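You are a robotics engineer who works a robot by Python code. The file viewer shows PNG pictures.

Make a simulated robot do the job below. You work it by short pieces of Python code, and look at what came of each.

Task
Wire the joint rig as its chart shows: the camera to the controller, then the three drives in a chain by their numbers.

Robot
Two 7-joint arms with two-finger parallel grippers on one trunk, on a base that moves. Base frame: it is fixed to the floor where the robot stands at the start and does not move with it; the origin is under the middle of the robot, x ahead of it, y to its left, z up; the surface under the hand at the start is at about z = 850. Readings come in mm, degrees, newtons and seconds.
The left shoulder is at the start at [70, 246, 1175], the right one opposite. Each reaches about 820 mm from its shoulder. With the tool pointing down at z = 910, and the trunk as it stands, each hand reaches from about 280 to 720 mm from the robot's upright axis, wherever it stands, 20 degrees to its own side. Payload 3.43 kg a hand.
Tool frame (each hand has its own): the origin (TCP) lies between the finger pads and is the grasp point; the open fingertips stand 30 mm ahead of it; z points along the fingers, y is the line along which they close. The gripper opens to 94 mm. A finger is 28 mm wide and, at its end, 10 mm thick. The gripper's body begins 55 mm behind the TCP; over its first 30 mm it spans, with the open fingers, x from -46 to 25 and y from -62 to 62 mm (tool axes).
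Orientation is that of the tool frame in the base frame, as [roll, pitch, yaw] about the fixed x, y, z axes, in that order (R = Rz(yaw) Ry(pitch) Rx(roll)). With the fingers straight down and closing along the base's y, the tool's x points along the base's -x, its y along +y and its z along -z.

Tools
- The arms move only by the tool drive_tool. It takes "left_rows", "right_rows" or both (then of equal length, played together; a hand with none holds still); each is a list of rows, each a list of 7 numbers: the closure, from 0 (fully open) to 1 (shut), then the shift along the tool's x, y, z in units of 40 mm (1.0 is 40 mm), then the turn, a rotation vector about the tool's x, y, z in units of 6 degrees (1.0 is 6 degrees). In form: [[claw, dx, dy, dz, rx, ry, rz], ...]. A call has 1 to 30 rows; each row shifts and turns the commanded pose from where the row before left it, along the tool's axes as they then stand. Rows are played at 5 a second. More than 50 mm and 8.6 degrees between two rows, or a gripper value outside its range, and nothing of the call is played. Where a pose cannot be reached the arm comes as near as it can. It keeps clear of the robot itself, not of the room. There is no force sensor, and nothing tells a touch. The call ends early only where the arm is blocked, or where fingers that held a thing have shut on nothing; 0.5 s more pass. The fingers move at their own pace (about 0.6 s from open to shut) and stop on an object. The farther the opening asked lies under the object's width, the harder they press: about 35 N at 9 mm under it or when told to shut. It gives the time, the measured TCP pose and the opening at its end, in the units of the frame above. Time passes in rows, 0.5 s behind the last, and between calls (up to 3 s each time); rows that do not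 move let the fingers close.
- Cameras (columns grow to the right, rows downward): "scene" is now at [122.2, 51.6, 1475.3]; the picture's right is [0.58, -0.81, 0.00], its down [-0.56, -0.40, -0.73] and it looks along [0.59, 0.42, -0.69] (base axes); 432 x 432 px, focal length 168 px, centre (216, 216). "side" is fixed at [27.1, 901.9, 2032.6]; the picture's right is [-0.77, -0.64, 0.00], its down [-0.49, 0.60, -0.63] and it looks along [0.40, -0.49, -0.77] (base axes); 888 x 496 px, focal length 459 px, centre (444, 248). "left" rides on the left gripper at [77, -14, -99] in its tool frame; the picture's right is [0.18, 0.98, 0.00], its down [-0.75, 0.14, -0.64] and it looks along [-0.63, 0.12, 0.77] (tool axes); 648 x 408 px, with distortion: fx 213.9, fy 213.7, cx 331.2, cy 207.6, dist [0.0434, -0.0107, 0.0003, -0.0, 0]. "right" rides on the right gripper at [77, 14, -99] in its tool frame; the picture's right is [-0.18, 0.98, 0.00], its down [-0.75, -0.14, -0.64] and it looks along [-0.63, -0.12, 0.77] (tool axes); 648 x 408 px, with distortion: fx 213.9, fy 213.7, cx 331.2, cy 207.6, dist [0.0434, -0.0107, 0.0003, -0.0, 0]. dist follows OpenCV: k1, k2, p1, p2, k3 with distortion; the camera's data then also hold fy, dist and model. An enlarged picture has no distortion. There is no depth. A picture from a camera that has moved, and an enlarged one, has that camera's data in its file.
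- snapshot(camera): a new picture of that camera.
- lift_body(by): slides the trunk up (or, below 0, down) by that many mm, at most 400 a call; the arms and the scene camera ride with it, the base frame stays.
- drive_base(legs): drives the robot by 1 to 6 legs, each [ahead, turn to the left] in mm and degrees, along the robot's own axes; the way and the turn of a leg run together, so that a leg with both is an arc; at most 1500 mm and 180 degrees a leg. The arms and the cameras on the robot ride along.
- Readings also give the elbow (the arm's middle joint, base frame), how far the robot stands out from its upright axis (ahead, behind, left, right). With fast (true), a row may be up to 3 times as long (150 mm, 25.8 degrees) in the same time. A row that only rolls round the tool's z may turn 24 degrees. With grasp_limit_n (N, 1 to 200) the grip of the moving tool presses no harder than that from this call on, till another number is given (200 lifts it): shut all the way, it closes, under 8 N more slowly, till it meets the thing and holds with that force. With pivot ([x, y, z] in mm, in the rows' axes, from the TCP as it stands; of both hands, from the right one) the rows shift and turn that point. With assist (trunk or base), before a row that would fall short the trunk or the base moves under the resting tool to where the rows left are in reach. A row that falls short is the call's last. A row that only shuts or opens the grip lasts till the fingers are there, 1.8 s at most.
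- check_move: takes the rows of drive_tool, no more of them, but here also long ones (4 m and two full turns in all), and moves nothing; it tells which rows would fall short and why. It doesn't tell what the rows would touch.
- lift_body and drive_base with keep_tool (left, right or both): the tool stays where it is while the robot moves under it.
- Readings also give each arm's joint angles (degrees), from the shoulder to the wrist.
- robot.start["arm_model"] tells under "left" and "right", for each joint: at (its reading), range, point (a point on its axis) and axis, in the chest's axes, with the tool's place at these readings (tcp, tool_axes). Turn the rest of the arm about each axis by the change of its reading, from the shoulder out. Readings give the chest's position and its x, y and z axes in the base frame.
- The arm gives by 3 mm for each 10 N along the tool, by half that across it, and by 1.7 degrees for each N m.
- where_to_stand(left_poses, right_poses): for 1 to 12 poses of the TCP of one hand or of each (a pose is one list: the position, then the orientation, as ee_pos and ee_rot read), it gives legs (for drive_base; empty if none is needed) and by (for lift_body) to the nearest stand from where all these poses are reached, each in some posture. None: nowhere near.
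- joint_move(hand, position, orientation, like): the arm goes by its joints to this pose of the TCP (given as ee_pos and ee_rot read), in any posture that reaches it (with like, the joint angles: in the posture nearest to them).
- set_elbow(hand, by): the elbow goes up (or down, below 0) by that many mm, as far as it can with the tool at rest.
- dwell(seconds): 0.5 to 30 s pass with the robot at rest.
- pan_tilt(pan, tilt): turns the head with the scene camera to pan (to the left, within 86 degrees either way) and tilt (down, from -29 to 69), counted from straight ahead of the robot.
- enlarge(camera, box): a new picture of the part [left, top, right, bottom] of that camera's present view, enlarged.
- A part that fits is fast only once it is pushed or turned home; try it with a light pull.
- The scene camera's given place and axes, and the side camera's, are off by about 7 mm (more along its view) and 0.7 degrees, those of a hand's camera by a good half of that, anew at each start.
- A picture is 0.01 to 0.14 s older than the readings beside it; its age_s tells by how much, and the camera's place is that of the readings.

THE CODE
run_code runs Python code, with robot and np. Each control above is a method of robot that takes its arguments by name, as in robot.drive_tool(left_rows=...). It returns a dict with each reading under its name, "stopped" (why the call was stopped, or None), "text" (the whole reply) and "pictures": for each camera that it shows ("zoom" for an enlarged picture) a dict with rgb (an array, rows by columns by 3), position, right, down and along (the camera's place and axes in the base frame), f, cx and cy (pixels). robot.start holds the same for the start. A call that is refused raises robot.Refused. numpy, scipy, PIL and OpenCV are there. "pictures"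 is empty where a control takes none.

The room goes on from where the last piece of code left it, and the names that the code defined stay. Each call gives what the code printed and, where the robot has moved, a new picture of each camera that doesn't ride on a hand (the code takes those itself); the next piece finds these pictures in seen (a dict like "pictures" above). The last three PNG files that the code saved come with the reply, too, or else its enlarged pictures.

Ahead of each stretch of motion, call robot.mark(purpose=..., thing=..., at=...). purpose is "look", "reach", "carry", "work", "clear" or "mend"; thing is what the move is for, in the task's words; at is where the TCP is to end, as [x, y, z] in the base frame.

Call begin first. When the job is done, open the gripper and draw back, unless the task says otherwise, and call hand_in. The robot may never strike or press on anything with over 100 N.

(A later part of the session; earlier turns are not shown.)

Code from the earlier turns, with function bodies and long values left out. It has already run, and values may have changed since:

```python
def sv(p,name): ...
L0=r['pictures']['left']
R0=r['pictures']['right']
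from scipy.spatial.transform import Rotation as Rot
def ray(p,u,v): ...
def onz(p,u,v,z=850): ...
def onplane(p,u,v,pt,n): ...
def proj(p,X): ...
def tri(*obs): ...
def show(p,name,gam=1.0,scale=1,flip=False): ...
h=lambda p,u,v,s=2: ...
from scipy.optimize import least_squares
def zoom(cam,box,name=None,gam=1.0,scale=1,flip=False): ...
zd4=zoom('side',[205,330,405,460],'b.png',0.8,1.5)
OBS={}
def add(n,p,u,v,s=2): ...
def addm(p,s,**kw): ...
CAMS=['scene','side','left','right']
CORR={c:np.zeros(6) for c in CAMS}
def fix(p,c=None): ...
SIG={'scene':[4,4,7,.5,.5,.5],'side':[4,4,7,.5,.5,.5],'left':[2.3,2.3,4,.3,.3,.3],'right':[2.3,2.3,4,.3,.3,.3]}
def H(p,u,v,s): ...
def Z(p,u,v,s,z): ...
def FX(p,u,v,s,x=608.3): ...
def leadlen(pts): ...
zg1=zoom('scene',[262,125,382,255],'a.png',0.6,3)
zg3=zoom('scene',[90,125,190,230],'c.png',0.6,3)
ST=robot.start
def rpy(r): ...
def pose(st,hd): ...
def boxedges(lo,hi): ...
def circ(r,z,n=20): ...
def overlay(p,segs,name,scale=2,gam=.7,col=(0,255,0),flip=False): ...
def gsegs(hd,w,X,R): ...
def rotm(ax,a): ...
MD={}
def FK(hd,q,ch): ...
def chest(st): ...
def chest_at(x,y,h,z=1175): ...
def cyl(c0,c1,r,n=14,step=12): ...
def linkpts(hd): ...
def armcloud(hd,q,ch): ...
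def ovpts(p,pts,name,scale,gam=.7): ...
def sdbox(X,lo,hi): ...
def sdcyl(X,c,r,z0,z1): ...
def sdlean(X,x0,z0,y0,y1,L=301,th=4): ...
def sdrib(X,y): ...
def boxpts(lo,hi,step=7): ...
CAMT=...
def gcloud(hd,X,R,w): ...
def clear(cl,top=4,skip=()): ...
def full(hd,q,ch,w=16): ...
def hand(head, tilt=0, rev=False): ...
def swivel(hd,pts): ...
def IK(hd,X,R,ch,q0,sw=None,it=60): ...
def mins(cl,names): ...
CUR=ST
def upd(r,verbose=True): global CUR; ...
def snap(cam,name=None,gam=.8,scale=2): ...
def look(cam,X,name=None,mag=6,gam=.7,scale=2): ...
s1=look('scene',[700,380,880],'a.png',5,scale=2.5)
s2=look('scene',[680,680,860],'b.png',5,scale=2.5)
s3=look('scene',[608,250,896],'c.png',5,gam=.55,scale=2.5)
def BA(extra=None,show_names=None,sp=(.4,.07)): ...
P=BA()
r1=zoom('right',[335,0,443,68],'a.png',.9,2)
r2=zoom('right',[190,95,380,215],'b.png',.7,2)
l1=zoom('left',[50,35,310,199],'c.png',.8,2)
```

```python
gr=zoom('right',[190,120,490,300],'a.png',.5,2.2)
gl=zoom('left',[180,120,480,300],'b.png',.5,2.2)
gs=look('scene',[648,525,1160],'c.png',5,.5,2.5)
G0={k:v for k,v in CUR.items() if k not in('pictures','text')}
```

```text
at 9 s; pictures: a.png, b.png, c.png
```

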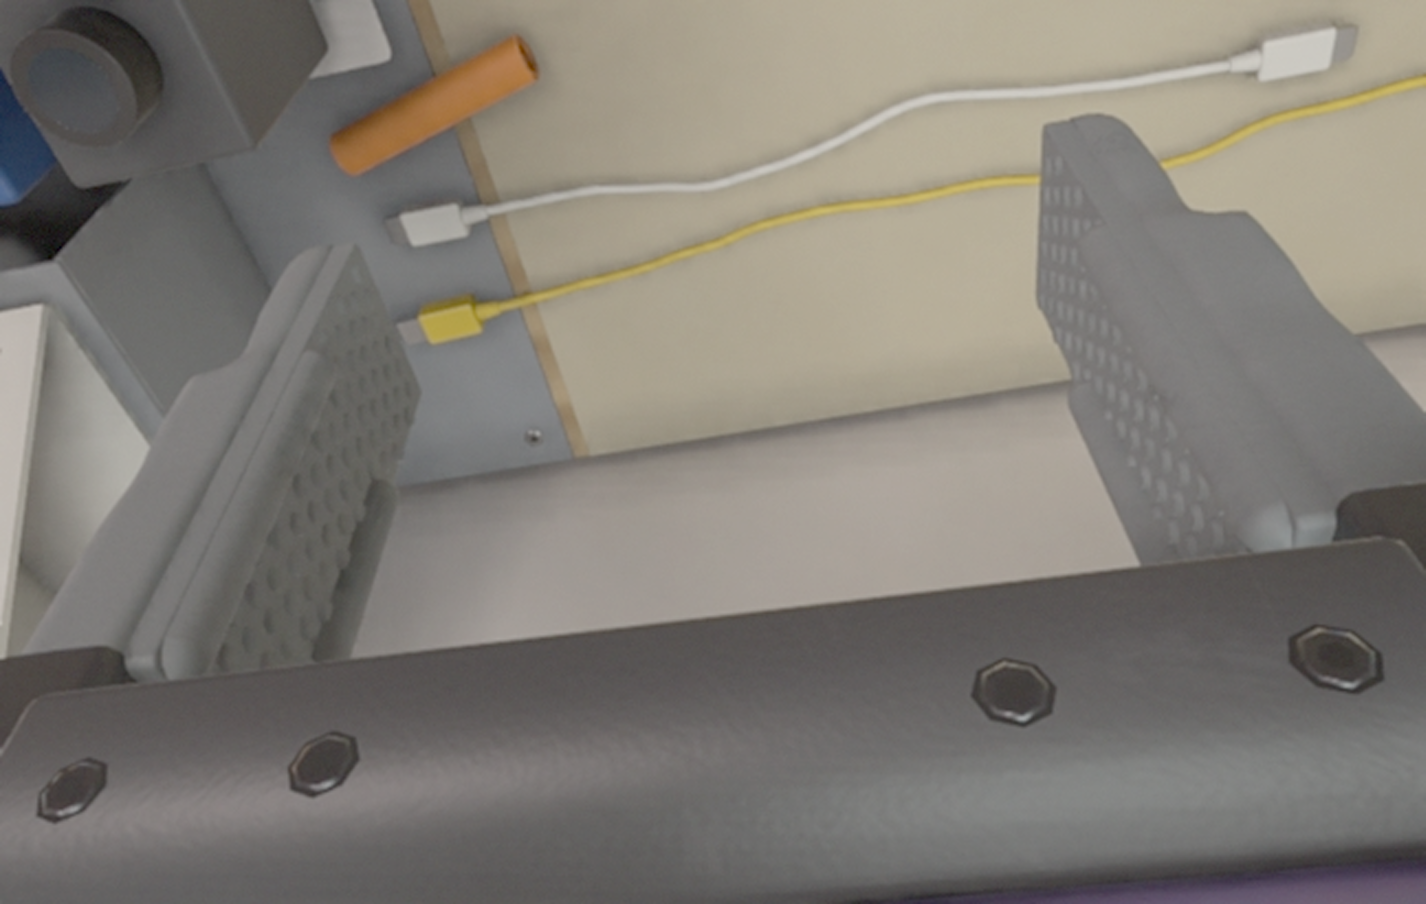

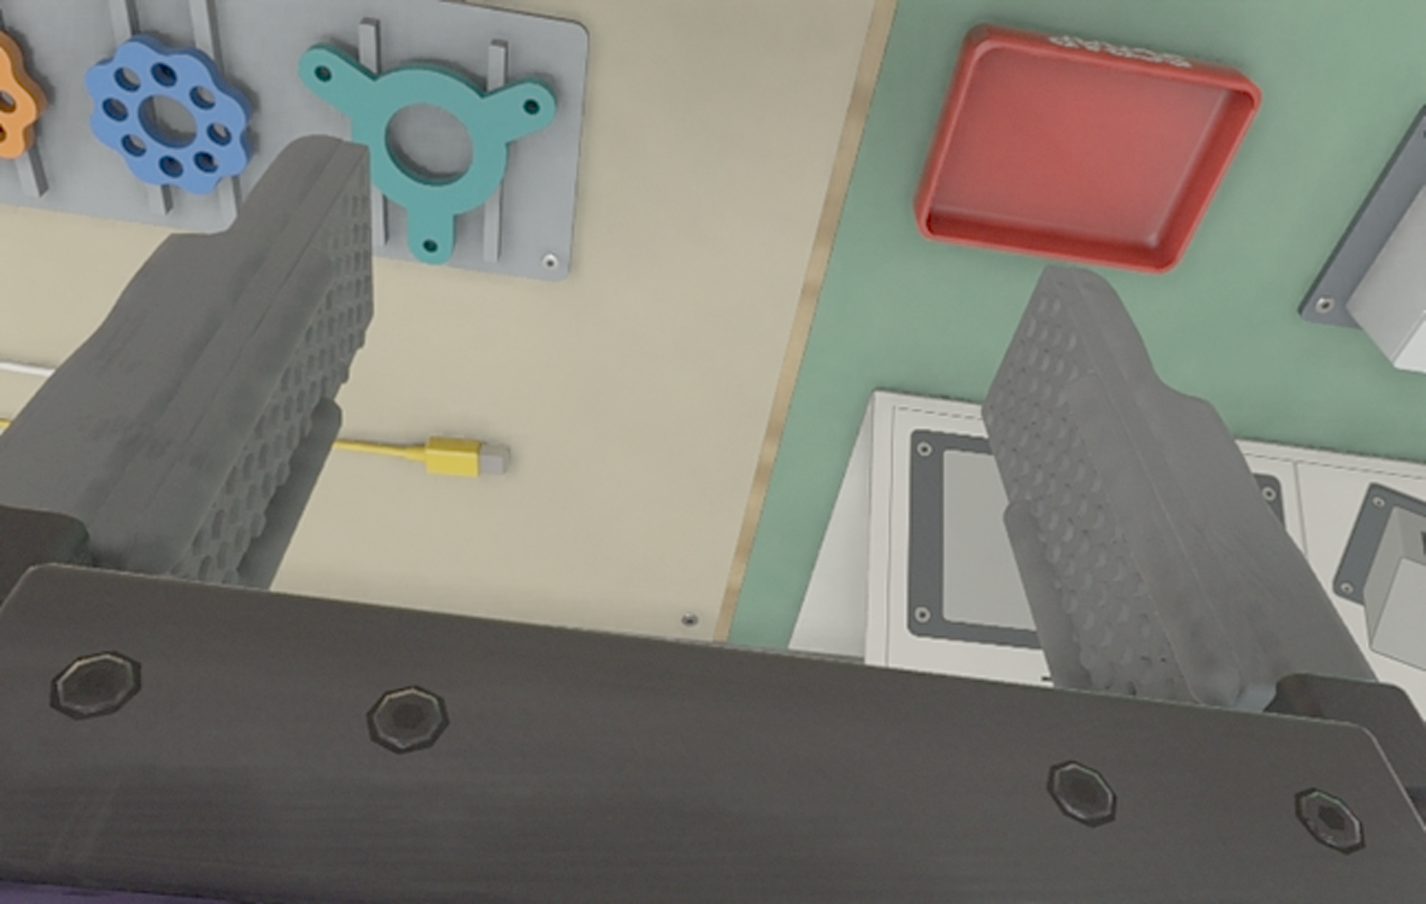

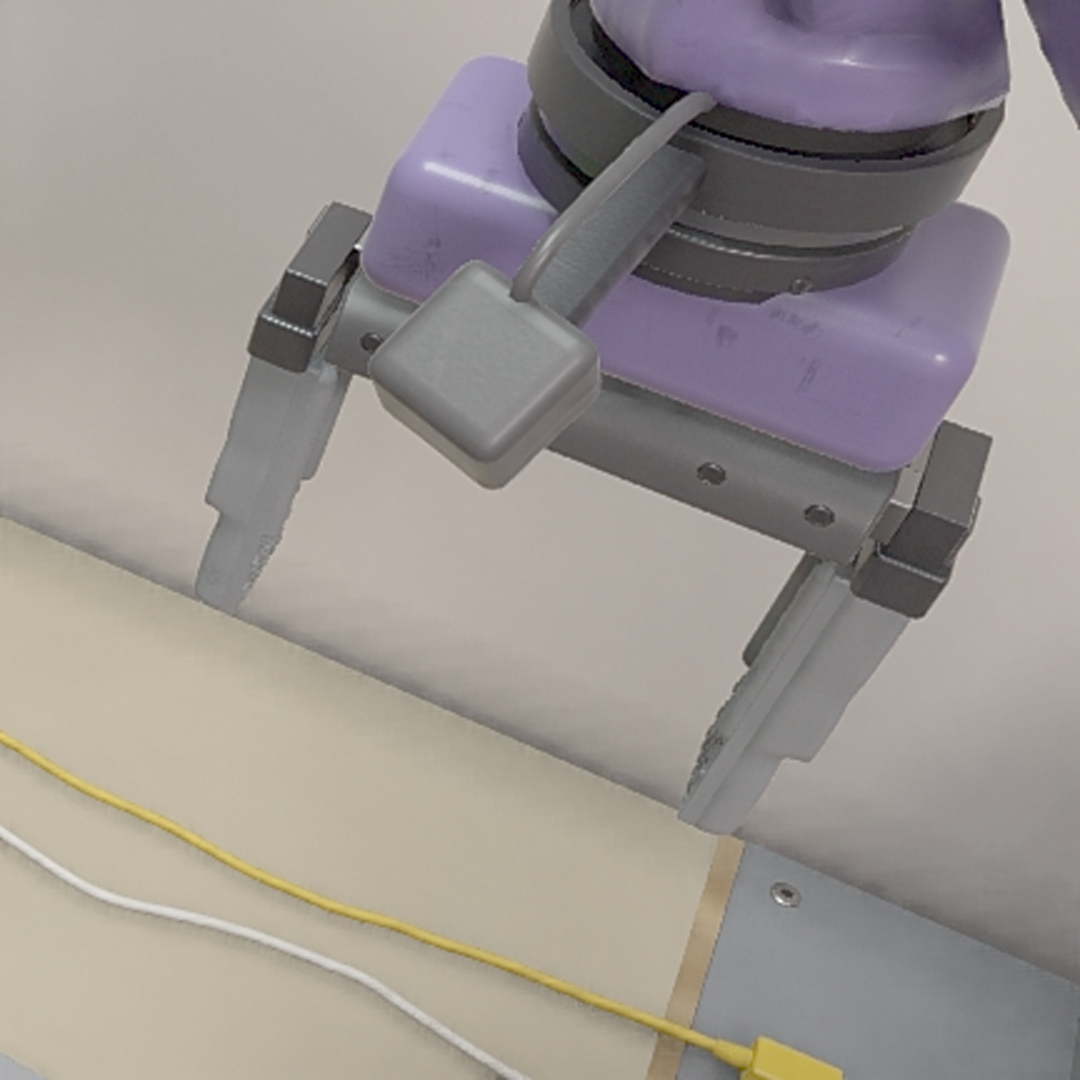

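```python
addm(r1,2,pscr=(120,220),p1=(289,677),p2=(586,601),p3=(892,522))
addm(r2,2,scr1=(466,68),tscr=(762,767),camtop=(104,268))
addm(l1,2,pscr=(80,261),p1=(162,428),p2=(278,445),p3=(391,462),teal1=(972,476),teal3=(1086,659))
def intool(p,st,hd):
    X,R=pose(st,hd);q=dict(p);q['position']=R.T@(np.array(p['position'])-X)
    for k in('right','down','along'): q[k]=R.T@np.array(p[k])
    return q
grt,glt,gst,g1t=intool(gr,G0,'right'),intool(gl,G0,'left'),intool(gs,G0,'right'),intool(zg1,ST,'right')
print(grt['position'],glt['position'],intool(R0,ST,'right')['position'],intool(L0,ST,'left')['position'])
print(grt['along']*100,intool(R0,ST,'right')['along']*100)
addm(grt,2.2,s1=(72,789),s2=(323,764),s3=(1014,691),s4=(1336,658),ftA=(357,245),ftB=(1044,125),ftC=(420,392),ftD=(1037,300))
addm(glt,2.2,s1=(96,685),s2=(407,718),s3=(1081,793),s4=(1329,820),ftA=(369,146),ftB=(1046,266),ftC=(373,318),ftD=(982,408))
addm(gst,2.5,s1=(818,515),s2=(711,473),s4=(371,343),ftA=(680,818))
addm(g1t,3,s1=(656,977),s2=(569,945))
g3t=intool(zg3,ST,'left');addm(g3t,3,s1=(678,836),s2=(632,812),s3=(517,749),s4=(476,727))
def extra(P,C):
    m=np.array([1,-1,1.])
    r=[(P['s1']-P['s4']*m)/.05,(P['s2']-P['s3']*m)/.05,(P['s1']-P['s2'])[[0,2]]/.05,(P['ftA']-P['ftB']*m)/.2,(P['ftC']-P['ftD']*m)/.2,(P['ftA']-P['ftC']*[-1,1,1])/.3,[(P['ftA'][2]-30)/1.5,(P['ftB'][1]-47.3)/.7]]
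    zs=np.array([P[n][2] for n in('cam','usb','d3in','d3out','d1in','d1out','d2out')]);r.append((zs-zs.mean())/.4)
    r.append([(P['p1'][2]-P['p3'][2])/.2,(P['scr1'][2]-P['scr2'][2])/.3,(P['tscr'][2]-P['tcorner'][2]-1)/.7])
    return np.concatenate(r)
P=BA(extra,sp=(.25,.06))
```

```text
[ 78.49  14.26 -99.36] [ 77.1  -13.29 -99.1 ] [  77.25   14.5  -100.13] [  77.02  -13.62 -101.06]
[-63.09 -11.98  76.65] [-63.33 -11.63  76.5 ]
cost 90.8 dof 160 view max [0.22 0.27 0.11 0.09 0.07 0.04]
scene [-1.77  0.3   1.23 -0.11 -0.28  0.05] [0.84 1.13 1.12 0.09 0.08 0.06]
side [-1.15  0.99 -1.96  0.54 -0.1  -0.18] [2.1  2.09 1.48 0.1  0.1  0.08]
left [ 0.67 -1.02 -2.52  0.13  0.21 -0.25] [0.29 0.81 1.12 0.09 0.06 0.05]
right [-2.49  1.65  0.24 -0.15 -0.57 -0.28] [0.29 0.8  1.14 0.1  0.07 0.05]
cam [608.45 347.64 894.99] [0.7  0.46 1.4 ]
usb [608.64 265.74 894.93] [0.71 0.46 1.4 ]
ytop [ 500.28  168.2  1045.91] [0.56 0.33 1.31]
scr2 [645.1  161.84 856.92] [0.94 0.53 1.55]
camtop [643.55 347.76 966.07] [0.64 0.44 1.37]
tscr [882.02 395.72 850.15] [1.14 0.61 1.55]
d3in [608.85 111.82 894.93] [0.72 0.45 1.41]
d3out [608.82  69.77 894.87] [0.78 0.48 1.44]
d1in [609.1  -13.02 895.06] [0.77 0.55 1.43]
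d1out [609.31 -55.08 895.02] [0.79 0.58 1.43]
d2out [ 609.27 -179.69  894.93] [0.93 0.77 1.45]
scr1 [644.76 392.34 856.9 ] [0.79 0.49 1.53]
pscr [568.64 553.26 854.44] [0.71 0.4  1.42]
p1 [613.71 565.37 868.67] [0.71 0.41 1.41]
p2 [613.63 600.44 868.58] [0.71 0.42 1.43]
p3 [613.48 635.39 868.66] [0.72 0.43 1.41]
tcorner [318.06 410.49 848.77] [0.68 0.49 1.51]
teal3 [650.8  865.24 867.64] [1.03 0.56 1.79]
teal1 [585.94 827.82 867.85] [0.87 0.53 1.67]
s1 [ 24.36 -39.26 -63.36] [0.48 0.16 1.25]
s2 [ 24.36 -21.56 -63.36] [0.49 0.1  1.25]
s3 [ 24.36  21.56 -63.36] [0.49 0.1  1.25]
s4 [ 24.36  39.26 -63.36] [0.49 0.16 1.25]
ftA [ 13.56 -47.83  30.32] [0.21 0.25 1.18]
ftB [13.56 47.79 30.33] [0.24 0.26 1.19]
ftC [-13.56 -47.82  30.24] [0.21 0.28 1.21]
ftD [-13.47  47.82  30.3 ] [0.25 0.29 1.22]
at 9 s; pictures: none, as the robot has not moved
```

```python
for hd,s in(('left',-1),('right',1)):
    rr=np.array([-s*.1815,.9834,0]);rr/=np.linalg.norm(rr);al=np.array([-.6315,-s*.1165,.7666]);al-=rr*(al@rr);al/=np.linalg.norm(al)
    CAMT[hd]=(np.array([77.3,s*14.2,-99.4]),np.stack([rr,np.cross(al,rr),al],1))
def orth(M): U,_,Vt=np.linalg.svd(M);return U@Vt
def tpose(p):
    c,M=CAMT[p['cam']];R=orth(np.stack([p['right'],p['down'],p['along']],1))@M.T
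    return np.array(p['position'])-R@c,R
def eul(R): return Rot.from_matrix(R).as_euler('xyz',degrees=True)
for p,st in((R0,ST),(L0,ST),(gr,G0),(gl,G0)):
    hd=p['cam'];X,R=tpose(p);f=FK(hd,st[hd+'_joint angles'],chest(st));print(X,eul(R),st[hd+'_ee_pos'],st[hd+'_ee_rot'],f[0],eul(f[1]))
def intool(p,XR):
    X,R=XR;q=dict(p);q['position']=R.T@(np.array(p['position'])-X)
    for k in('right','down','along'): q[k]=R.T@np.array(p[k])
    return q
grt.update(intool(gr,tpose(gr)));glt.update(intool(gl,tpose(gl)));gst.update(intool(gs,tpose(gr)));g1t.update(intool(zg1,tpose(R0)));g3t.update(intool(zg3,tpose(L0)))
P=BA(extra,sp=(.25,.06))
from scipy.interpolate import PchipInterpolator
CMD={hd:tpose(p) for hd,p in(('left',gl),('right',gr))};CLAW={'left':0.,'right':0.}
def w2c(w): return float(np.clip(1-w/94.,0,1))
def curve(hd,wps):
    # wps: list of (pos,R or None,claw or None[,yaw turn in deg to force the way round]); returns f(u), u in 0..len(wps)
    X0,R0_=CMD[hd];Xs=[X0];Rs=[R0_];cs=[CLAW[hd]];yw=[0.];rv=[np.zeros(3)]
    for w in wps:
        Xs.append(np.array(w[0],float) if w[0] is not None else Xs[-1]);Rn=Rs[-1] if w[1] is None else w[1];cs.append(cs[-1] if w[2] is None else w[2])
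        D=Rn@Rs[-1].T;a=np.degrees(np.arctan2(D[1,0]-D[0,1],D[0,0]+D[1,1]))
        if len(w)>3: a+=360*round((w[3]-a)/360)
        yw.append(yw[-1]+a);Rs.append(Rn);rv.append(Rot.from_matrix((rotm([0,0,1],np.radians(yw[-1]))@R0_).T@Rn).as_rotvec())
    f=PchipInterpolator(np.arange(len(Xs)),np.column_stack([Xs,yw,rv,cs]))
    def g(u):
        v=f(u);return v[:3],rotm([0,0,1],np.radians(v[3]))@R0_@Rot.from_rotvec(v[4:7]).as_matrix(),float(np.clip(v[7],0,1))
    return g
def plan(step=40,ang=8,ease=True,**W):
    K=len(next(iter(W.values())));G={hd:curve(hd,w) for hd,w in W.items()}
    us=np.linspace(0,K,40*K+1);S={hd:[g(u) for u in us] for hd,g in G.items()}
    d=np.max([[max(np.linalg.norm(b[0]-a[0])/step,np.degrees(Rot.from_matrix(a[1].T@b[1]).magnitude())/ang,1e-6) for a,b in zip(s[:-1],s[1:])] for s in S.values()],0)
    cum=np.r_[0,np.cumsum(d)];n=max(1,int(np.ceil(cum[-1]-1e-6)));wt=np.ones(n)
    if ease and n>=3: wt=np.r_[.6,np.ones(n-1),.45]
    uu=np.interp(np.cumsum(wt)/wt.sum()*cum[-1],cum,us)
    return {hd:[g(u) for u in uu] for hd,g in G.items()}
def torows(hd,tr):
    X,R=CMD[hd];rows=[]
    for x,r,c in tr:
        rows.append([c]+list(map(float,R.T@(x-X)/40))+list(map(float,np.degrees(Rot.from_matrix(R.T@r).as_rotvec())/6)));X,R=x,r
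    return rows
from scipy.spatial import cKDTree
def sim(T,every=1,sw=None,wmin=16,quiet=False):
    ch=chest(CUR);Q={hd:np.array(CUR[hd+'_joint angles']) for hd in MD};n=len(next(iter(T.values())))
    for i in range(n):
        line='%2d'%i;C={}
        for hd in MD:
            w=CUR[hd+'_gripper_width']
            if hd in T:
                x,r,c=T[hd][i];Q[hd],e=IK(hd,x,r,ch,Q[hd],None if sw is None else sw.get(hd));w=max(wmin,94*(1-c))
            C[hd]=full(hd,Q[hd],ch,w)
            if hd in T and (i%every==0 or i==n-1): line+=' | %s %s e%.0f j7 %.0f sw %.0f %s'%(hd[0],np.round(x).astype(int),e,Q[hd][6],swivel(hd,FK(hd,Q[hd],ch)[2]),clear(C[hd],2))
        if i%every==0 or i==n-1:
            print(line,'| arms %.0f'%cKDTree(np.vstack(list(C['left'].values()))).query(np.vstack(list(C['right'].values())))[0].min())
def chk(T): print(robot.check_move(**{hd+'_rows':torows(hd,t)[:30] for hd,t in T.items()})['text'])
def act(): 
    return {hd:tpose(snap(hd)) for hd in MD}
def report():
    global ACT
    ACT=act()
    for hd in MD: print('  act',hd,ACT[hd][0],'err',ACT[hd][0]-CMD[hd][0],'rot err',np.degrees(Rot.from_matrix(ACT[hd][1]@CMD[hd][1].T).as_rotvec()),clear(full(hd,CUR[hd+'_joint angles'],chest(CUR),CUR[hd+'_gripper_width']),2))
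def go(T,**kw):
    n=len(next(iter(T.values())))
    for a in range(0,n,30):
        r=robot.drive_tool(**{hd+'_rows':torows(hd,t[a:a+30]) for hd,t in T.items()},**kw)
        for hd,t in T.items(): x,R,c=t[a:a+30][-1];CMD[hd]=(x,R);CLAW[hd]=c
        upd(r,a+30>=n or bool(r['stopped']))
        ex=[l for l in r['text'].split('\n') if l.split(':')[0] not in r]
        if ex: print(ex)
        if r['stopped']: break
    report();return r
T=plan(right=[([745,420,1010],hand(-70),w2c(45)),([755,396,935],hand(-89),w2c(34))],left=[([690,790,1020],hand(70),w2c(45)),([755,732,935],hand(91),w2c(26))])
sim(T,2);chk(T)
```

```text
[ 486.2    53.44 1148.72] [179.89  -0.04 179.89] [485.9, 53.1, 1147.8] [180.0, -0.2, 180.0] [ 486.54   51.96 1147.55] [179.98  -0.09 179.8 ]
[ 335.79  481.81 1138.34] [ 179.91    0.01 -179.88] [335.7, 481.1, 1136.8] [179.9, 0.1, 180.0] [ 336.03  481.48 1139.06] [179.84   0.17 179.96]
[ 646.63  524.49 1148.27] [179.98  -0.09 178.47] [647.9, 524.8, 1148.3] [-180.0, -0.1, 178.8] [ 646.82  523.77 1148.53] [179.96   0.   178.76]
[ 508.05  957.54 1137.33] [179.96   0.09 178.73] [507.7, 956.4, 1137.5] [180.0, 0.0, 178.6] [ 506.35  955.61 1138.35] [179.98   0.02 178.51]
cost 88.5 dof 160 view max [0.12 0.23 0.2  0.08 0.05 0.05]
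scene [-2.46 -0.19  0.35 -0.11 -0.26  0.15] [0.84 1.13 1.12 0.09 0.08 0.06]
side [-1.75  1.22 -3.19  0.53 -0.05 -0.12] [2.1  2.1  1.48 0.1  0.1  0.08]
left [ 1.73 -0.92 -2.65  0.12  0.15 -0.21] [0.29 0.81 1.12 0.09 0.06 0.05]
right [-2.77  0.98 -0.75 -0.16 -0.6  -0.16] [0.29 0.8  1.14 0.1  0.07 0.05]
cam [607.69 347.85 895.24] [0.7  0.46 1.4 ]
usb [607.76 265.87 895.15] [0.71 0.46 1.4 ]
ytop [ 499.42  168.44 1045.98] [0.56 0.33 1.31]
scr2 [644.1  161.91 857.07] [0.94 0.53 1.56]
camtop [642.74 347.85 966.39] [0.64 0.44 1.37]
tscr [881.46 395.56 850.35] [1.14 0.61 1.55]
d3in [607.82 111.91 895.02] [0.72 0.45 1.41]
d3out [607.69  69.82 895.01] [0.78 0.48 1.44]
d1in [607.86 -12.99 895.17] [0.77 0.55 1.43]
d1out [607.99 -55.05 895.15] [0.79 0.58 1.43]
d2out [ 607.71 -179.66  895.08] [0.93 0.77 1.45]
scr1 [644.08 392.51 857.05] [0.79 0.49 1.53]
pscr [568.15 553.6  854.69] [0.71 0.4  1.42]
p1 [613.24 565.64 868.91] [0.71 0.41 1.41]
p2 [613.22 600.74 868.82] [0.71 0.42 1.43]
p3 [613.11 635.71 868.9 ] [0.72 0.43 1.41]
tcorner [317.34 411.24 849.03] [0.68 0.49 1.52]
teal3 [650.59 865.69 868.19] [1.03 0.56 1.79]
teal1 [585.71 828.36 868.33] [0.87 0.53 1.67]
s1 [ 24.62 -39.19 -63.74] [0.49 0.16 1.25]
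s2 [ 24.63 -21.52 -63.74] [0.49 0.1  1.25]
s3 [ 24.63  21.51 -63.74] [0.49 0.1  1.25]
s4 [ 24.62  39.2  -63.73] [0.49 0.16 1.25]
ftA [ 13.6  -47.95  30.37] [0.21 0.25 1.18]
ftB [13.62 47.91 30.39] [0.24 0.26 1.2 ]
ftC [-13.62 -47.98  30.34] [0.21 0.28 1.21]
ftD [-13.52  47.97  30.42] [0.25 0.29 1.22]
 0 | l [ 519  947 1131] e0 j7 -30 sw -17 [(208.9, 'fing', 'wheel'), (251.2, 'fing', 'table')] | r [ 653  518 1140] e0 j7 -150 sw 81 [(102.8, 2, 'rsd'), (157.7, 2, 'ysd')] | arms 269
 2 | l [ 556  913 1111] e0 j7 -13 sw -24 [(193.0, 'fing', 'wheel'), (230.6, 'fing', 'table')] | r [ 675  496 1115] e0 j7 -138 sw 84 [(92.9, 2, 'rsd'), (140.3, 2, 'ysd')] | arms 271
 4 | l [ 592  879 1089] e0 j7 4 sw -29 [(189.9, 'fing', 'wheel'), (209.3, 'fing', 'table')] | r [ 697  474 1088] e0 j7 -126 sw 86 [(83.1, 2, 'rsd'), (115.8, 'fing', 'camera')] | arms 260
 6 | l [ 630  845 1066] e0 j7 22 sw -33 [(177.9, 'fing', 'wheel'), (186.3, 'fing', 'table')] | r [ 718  452 1061] e0 j7 -115 sw 88 [(71.9, 2, 'rsd'), (90.3, 'fing', 'camera')] | arms 222
 8 | l [ 668  810 1040] e0 j7 41 sw -36 [(159.5, 'fing', 'table'), (170.6, 'fing', 'wheel')] | r [ 738  431 1030] e0 j7 -104 sw 90 [(60.8, 2, 'rsd'), (65.0, 'fing', 'camera')] | arms 186
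10 | l [ 710  772 1000] e0 j7 62 sw -38 [(119.6, 'fing', 'table'), (137.7, 'body', 'wall')] | r [749 412 990] e0 j7 -91 sw 93 [(44.6, 2, 'rsd'), (45.7, 'fing', 'camera')] | arms 153
12 | l [750 736 950] e0 j7 82 sw -38 [(70.1, 'fing', 'table'), (101.8, 'body', 'wall')] | r [755 397 946] e0 j7 -79 sw 96 [(22.4, 2, 'rsd'), (40.9, 4, 'chart')] | arms 129
13 | l [755 732 935] e0 j7 83 sw -38 [(55.0, 'fing', 'table'), (96.6, 'body', 'wall')] | r [755 396 935] e0 j7 -78 sw 96 [(17.7, 2, 'rsd'), (36.7, 4, 'chart')] | arms 126
every row is in reach
at 9 s; pictures: scene, side
```

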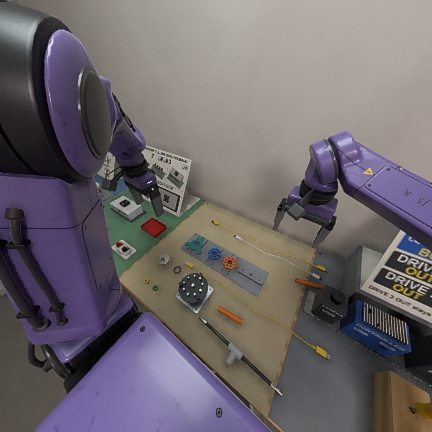

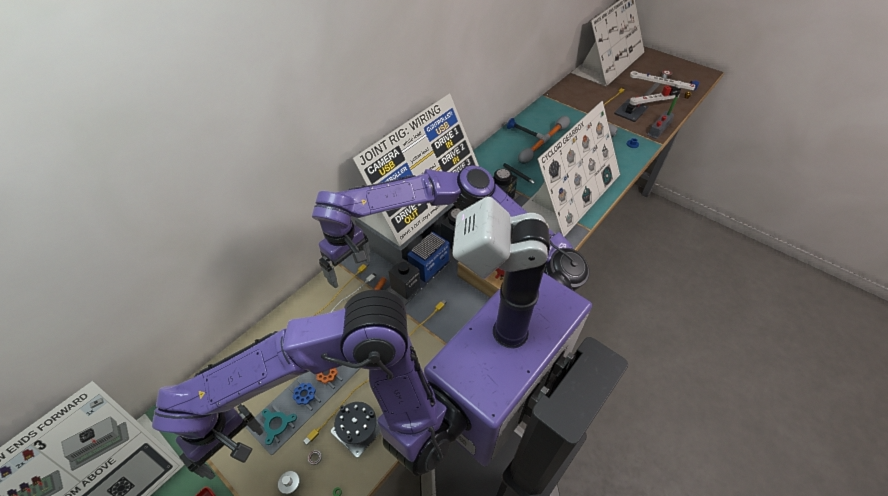

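```python
for p,pp in((s1,[(451,352),(540,392),(528,430),(438,387)]),(s2,[(481,303),(537,329),(518,351),(461,325)])):
    c=np.array([Z(p,u,v,2.5,858.) for u,v in pp]);print(c.mean(0))
T=plan(right=[([754,394,985],hand(-89),w2c(34))],left=[([754,731,985],hand(91),w2c(26))])
robot.mark(purpose='reach',thing='white lead',at=[754,394,985])
r=go(T)
a=snap('right','a.png');b=snap('left','b.png')
```

```text
[754.57 392.1  858.  ]
[754.69 733.38 858.  ]
stopped: None t 12.7 base [161.4, 484.8, -1.4] chest [160.4, 482.2, 1174.5]
  left [753.5, 729.5, 985.0] [-179.9, -0.1, -89.0] w 25.9 q [131.6, -11.2, -14.7, 80.2, 40.2, -64.6, 94.7] sw -18
  right [753.4, 393.3, 983.3] [180.0, -0.1, 91.2] w 33.0 q [87.3, 18.4, 94.1, 67.6, 49.7, 112.3, -80.1] sw 94
  act left [752.23 731.05 983.71] err [-1.77  0.05 -1.29] rot err [-0.11 -0.19  0.03] [(99.3, 'body', 'wall'), (104.5, 'fing', 'table')]
  act right [752.31 391.98 984.6 ] err [-1.69 -2.02 -0.4 ] rot err [0.07 0.02 0.07] [(38.0, 2, 'rsd'), (47.5, 'body', 'chart')]
at 13 s; pictures: scene, side, a.png, b.png
```

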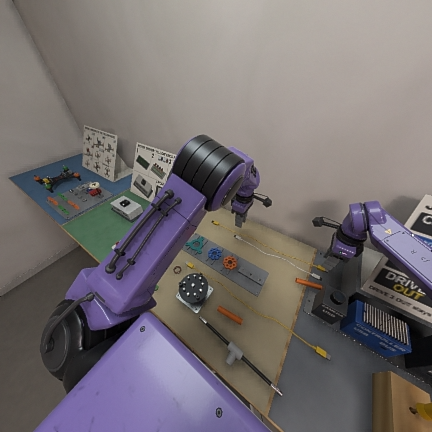

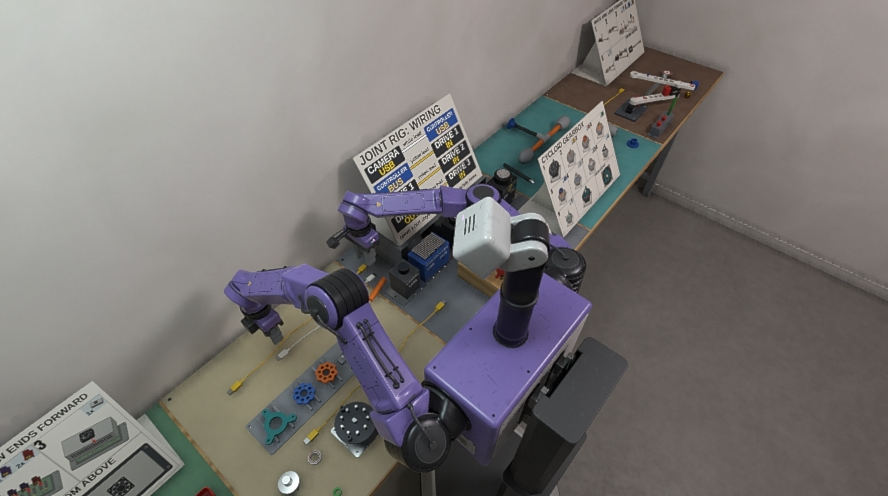

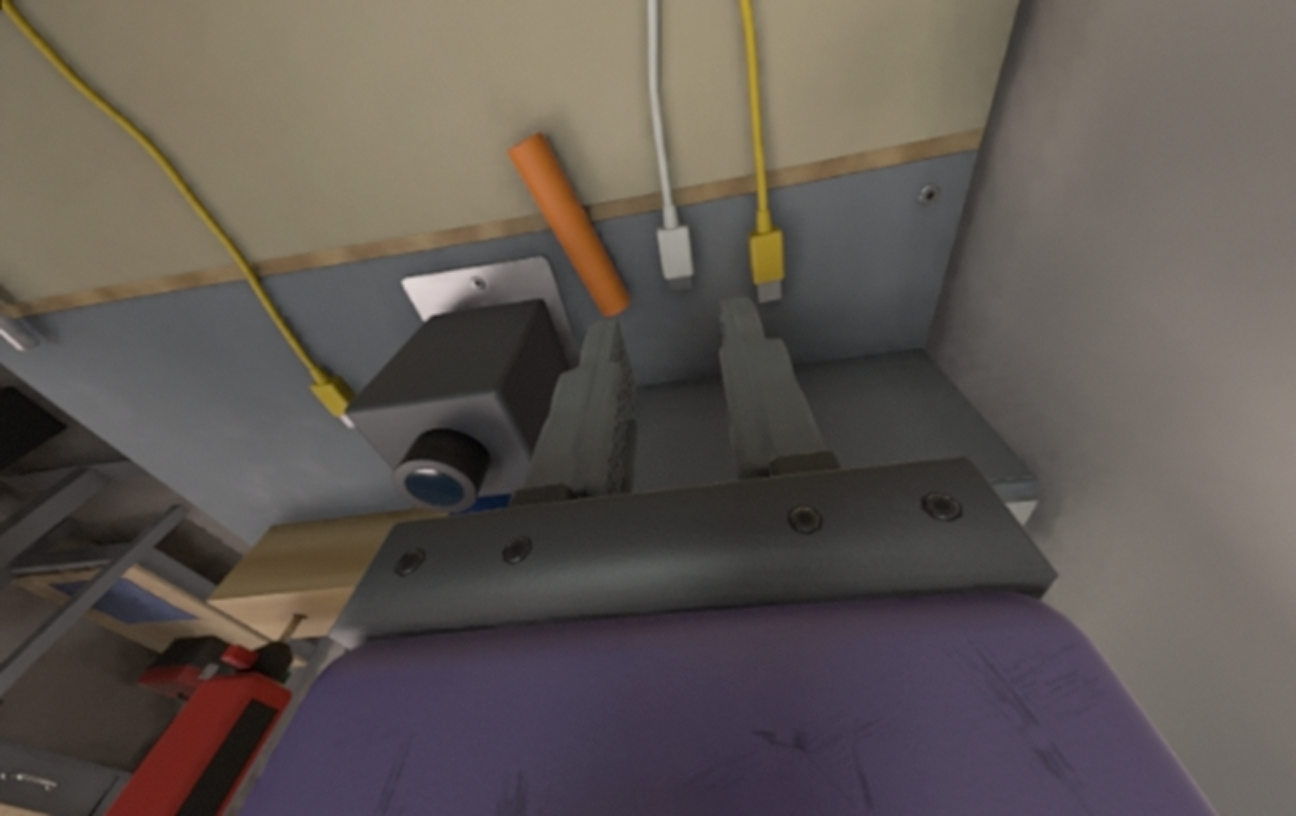

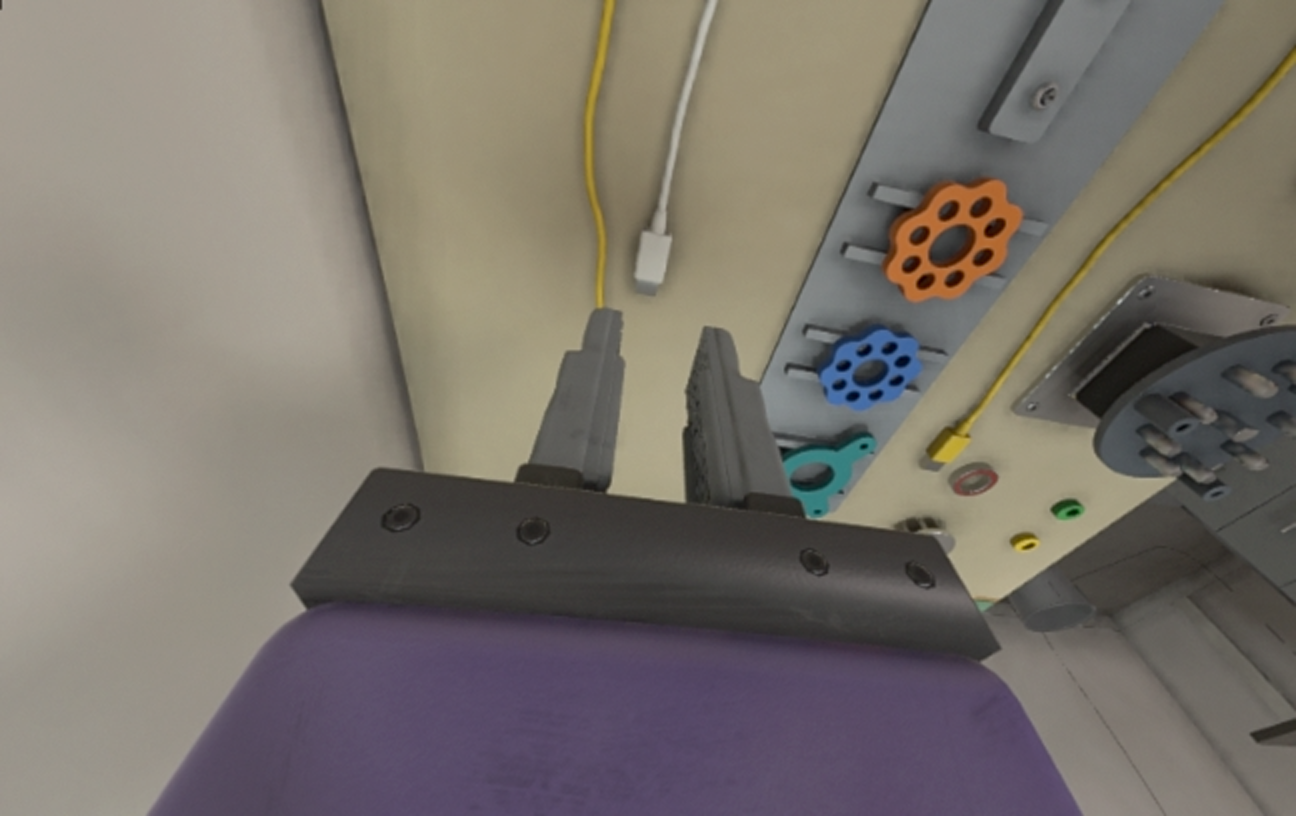

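```python
r3=look('right',[765,390,855],'a.png',2.4,.7,2.2)
l3=zoom('left',[400,20,600,270],'b.png',.7,2.2)
l4=look('left',[754,733,857],'c.png',6,.7,2)
r4=look('right',[775,388,857],None,6)
```

```text
at 13 s; pictures: a.png, b.png, c.png
```

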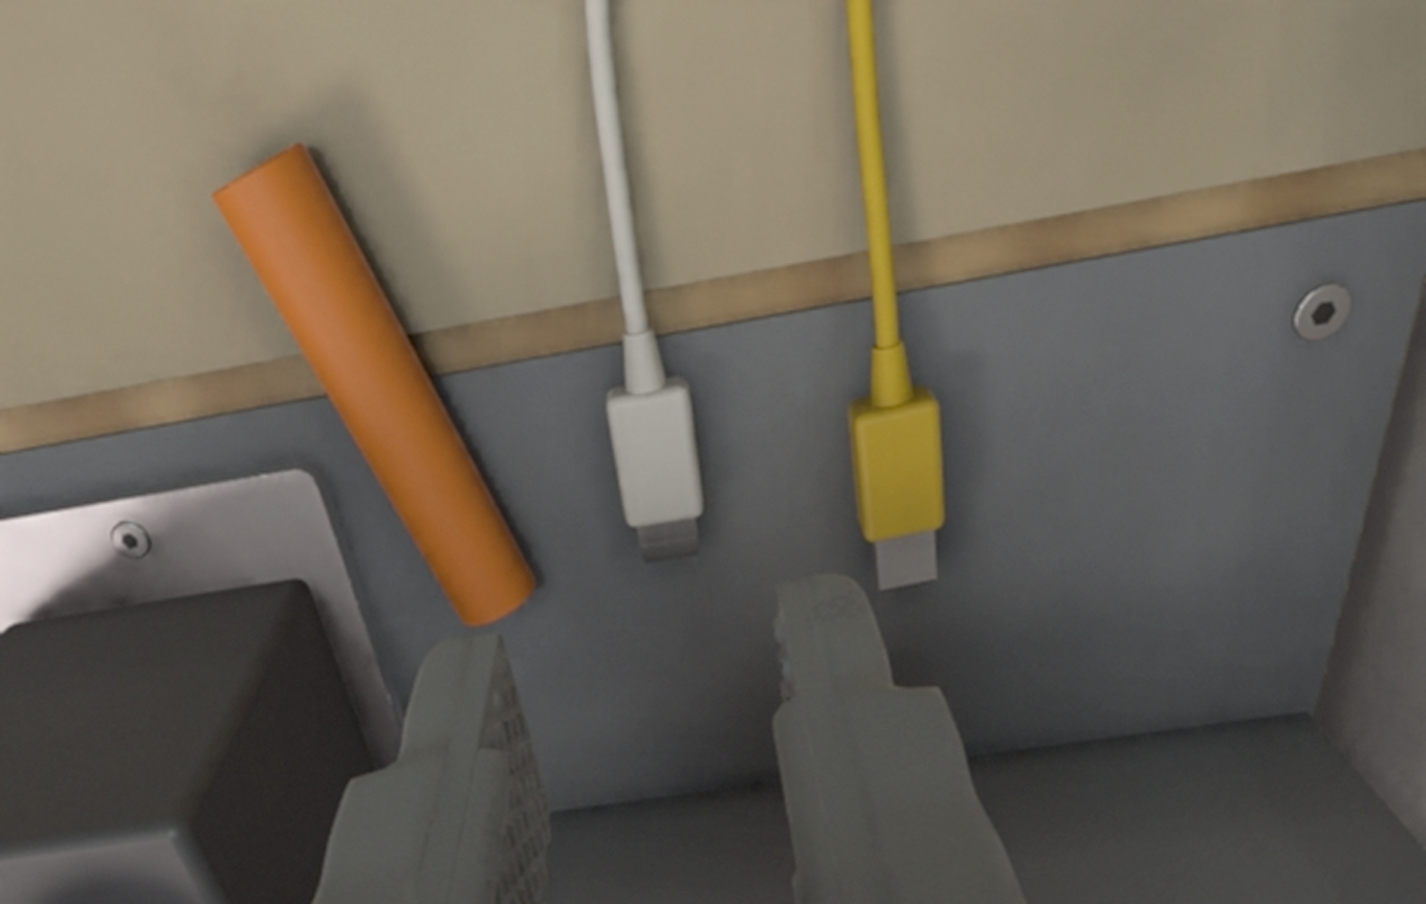

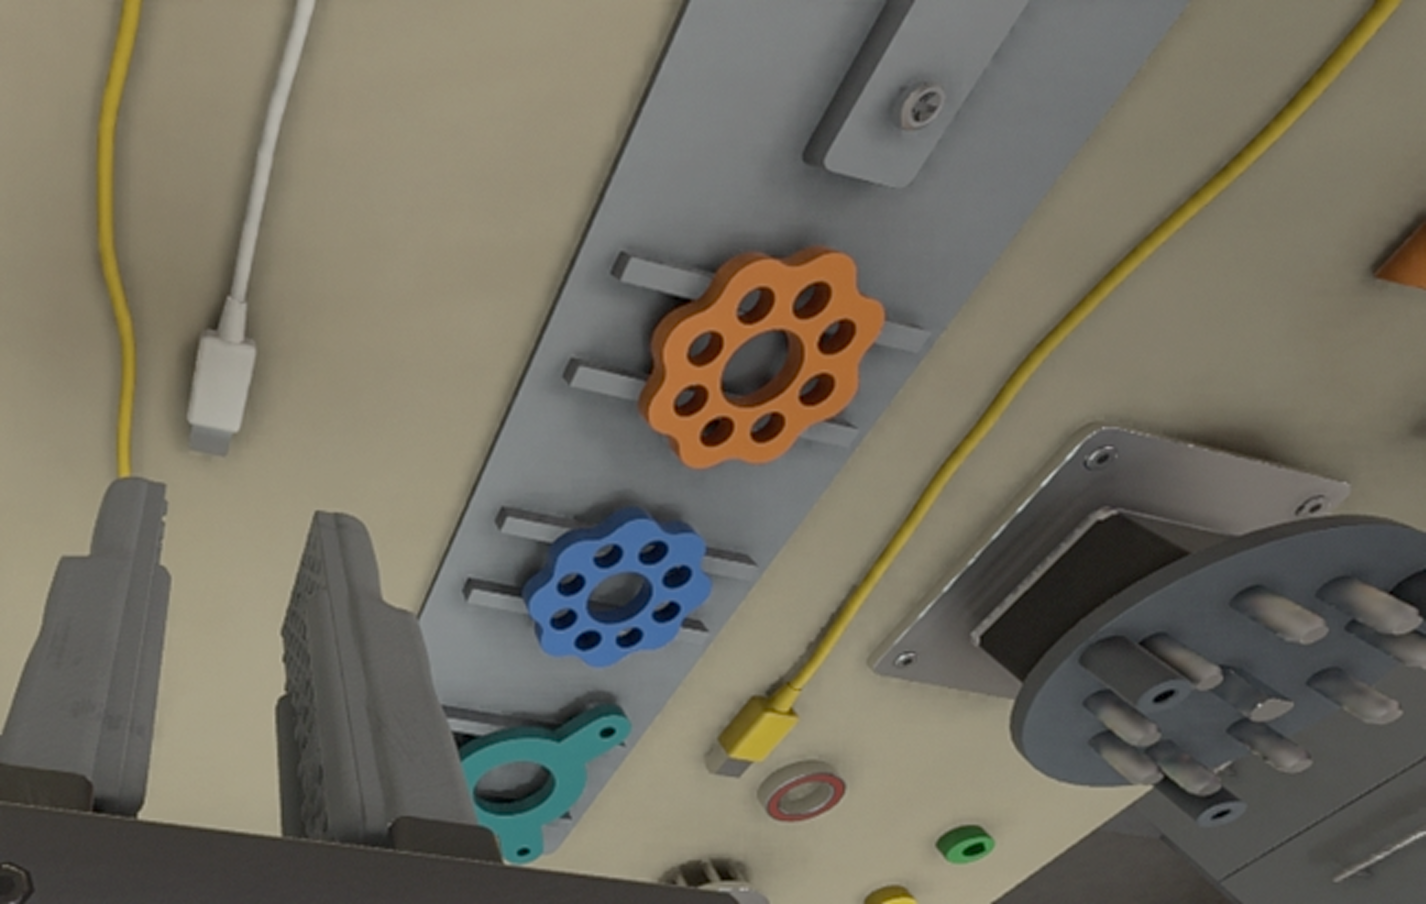

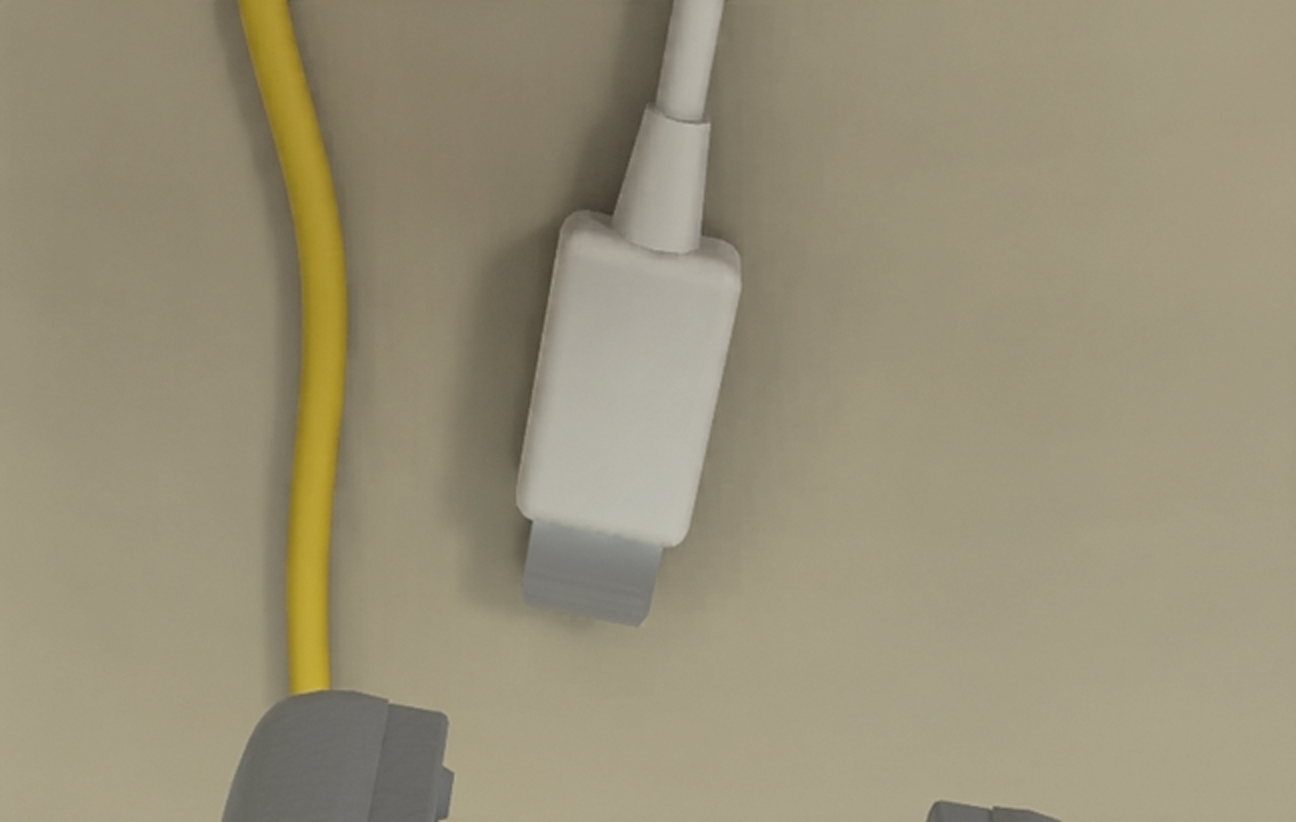

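```python
show(r4,'a.png',.7,2)
```

```text
at 13 s; pictures: a.png
```

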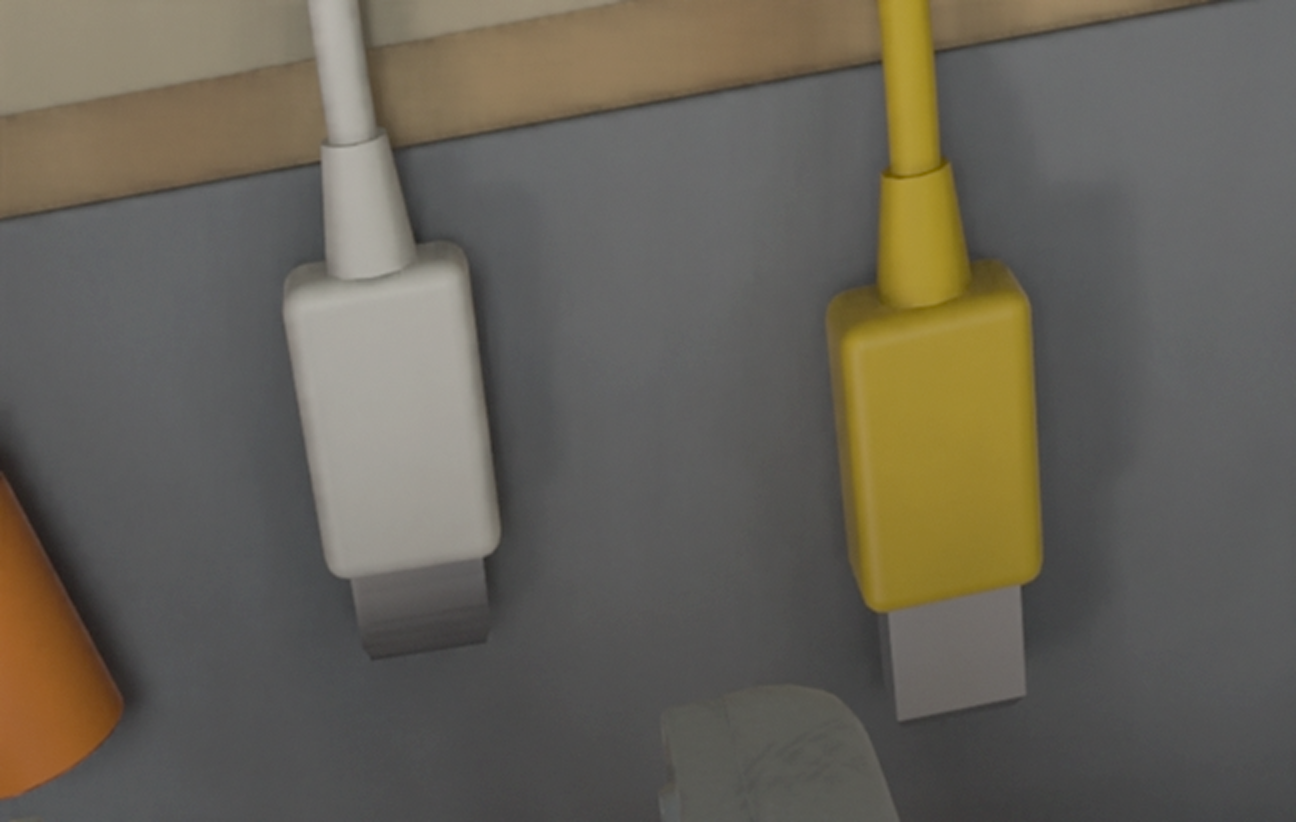

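```python
addm(r3,2.2,scr1=(130,540),tscr=(1323,313))
addm(l3,2.2,p3=(926,106),teal1=(607,732),wscr=(1101,457),wscr2=(906,660),teal2=(523,852),post=(1163,696))
addm(l1,2,wscr2=(790,84),teal2=(1193,511),post=(494,87))
addm(s2,2.5,post=(35,786));addm(zd4,1.5,teal2=(457,633),post=(878,444))
addm(r4,2,ym1=(897,720),ym2=(1026,693));addm(r2,2,ym1=(567,604),ym2=(581,633));addm(s1,2.5,ym2=(641,310),ym1=(635,339))
P=BA(extra,sp=(.25,.06))
PL={'white':dict(L=26,W=16,H=8,l=12,w=12,h=4.5),'yellow':dict(L=26,W=16,H=12,l=14,w=12,h=8)}
def psegs(kind,X,R):
    d=PL[kind];E=boxedges([-d['L'],-d['W']/2,-d['H']/2],[0,d['W']/2,d['H']/2])+boxedges([0,-d['w']/2,-d['h']/2],[d['l']-2,d['w']/2,d['h']/2])+boxedges([d['l'],-d['w']/2+1.3,-d['h']/2+1.3],[d['l'],d['w']/2-1.3,d['h']/2-1.3])
    return [(X+R@a,X+R@b) for a,b in E]
Rz=lambda a:rotm([0,0,1],np.radians(a))
TZ=P['tcorner'][2]
for nm,p,pp,z in(('wr',r4,[(286,305),(470,273),(500,551),(330,581)],7.3),('wl',l4,[(558,242),(739,275),(686,550),(516,516)],7.3),('y',r4,[(843,335),(1031,302),(1042,580),(868,613)],11.3)):
    c=np.array([Z(p,u,v,2,TZ+z) for u,v in pp]);d=c[2]+c[3]-c[0]-c[1];print(nm,c[2:].mean(0),np.degrees(np.arctan2(d[1],d[0])),np.linalg.norm(d)/2,np.linalg.norm(c[0]-c[1]))
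```

```text
cost 113.4 dof 184 view max [0.2  0.31 0.32 0.1  0.07 0.05]
scene [-3.02 -0.37  0.   -0.14 -0.22  0.18] [0.72 1.07 0.99 0.08 0.07 0.05]
side [-2.86  0.92 -3.82  0.52  0.03 -0.09] [1.88 1.96 1.28 0.1  0.1  0.08]
left [ 1.98 -0.79 -3.11  0.12  0.13 -0.16] [0.27 0.79 0.99 0.08 0.05 0.05]
right [-2.79  0.84 -1.23 -0.1  -0.65 -0.12] [0.27 0.79 1.02 0.08 0.06 0.05]
cam [606.95 347.39 895.53] [0.38 0.35 1.32]
usb [606.9  265.43 895.51] [0.39 0.35 1.32]
ytop [ 498.68  168.22 1046.32] [0.33 0.28 1.25]
scr2 [643.17 161.55 857.23] [0.59 0.46 1.34]
camtop [642.01 347.35 966.59] [0.32 0.33 1.3 ]
tscr [880.26 394.59 850.91] [0.6  0.41 1.48]
d3in [606.78 111.59 895.4 ] [0.44 0.37 1.33]
d3out [606.58  69.52 895.44] [0.51 0.4  1.36]
d1in [606.65 -13.23 895.62] [0.5  0.47 1.35]
d1out [606.73 -55.26 895.63] [0.51 0.49 1.35]
d2out [ 606.44 -179.83  895.47] [0.72 0.67 1.37]
scr1 [643.39 391.96 857.21] [0.37 0.3  1.31]
pscr [567.7  553.25 854.67] [0.33 0.27 1.31]
p1 [612.86 565.22 868.81] [0.33 0.26 1.3 ]
p2 [612.9  600.33 868.73] [0.34 0.27 1.32]
p3 [612.87 635.28 868.78] [0.34 0.26 1.29]
tcorner [316.69 411.15 849.46] [0.44 0.45 1.44]
wscr [484.54 699.45 854.83] [0.51 0.4  1.36]
teal3 [650.82 865.41 867.69] [0.75 0.39 1.7 ]
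teal1 [585.94 828.1  867.61] [0.42 0.35 1.37]
s1 [ 24.86 -39.23 -64.01] [0.38 0.16 1.21]
s2 [ 24.87 -21.53 -64.01] [0.38 0.1  1.21]
s3 [ 24.87  21.53 -64.02] [0.38 0.1  1.21]
s4 [ 24.86  39.23 -64.01] [0.38 0.16 1.21]
ftA [ 13.7  -48.12  30.52] [0.19 0.19 1.17]
ftB [13.7  48.06 30.52] [0.22 0.21 1.19]
ftC [-13.63 -48.16  30.52] [0.21 0.21 1.19]
ftD [-13.55  48.13  30.59] [0.25 0.22 1.21]
wscr2 [484.31 781.38 854.61] [0.44 0.43 1.4 ]
teal2 [586.2  902.95 867.77] [0.47 0.4  1.44]
post [486.52 740.46 921.  ] [0.36 0.32 1.29]
ym1 [795.83 357.37 860.8 ] [0.42 0.48 1.5 ]
ym2 [807.81 357.57 859.85] [0.45 0.5  1.54]
wr [753.23 377.18 856.76] -90.91099479145043 24.47743319204461 15.82825055156609
wl [755.2  744.96 856.76] 91.02556645567189 24.644661688163197 15.677868942169383
y [800.87 368.02 860.76] -87.23586392410259 24.73450803633613 15.57367672743855
at 13 s; pictures: none, as the robot has not moved
```

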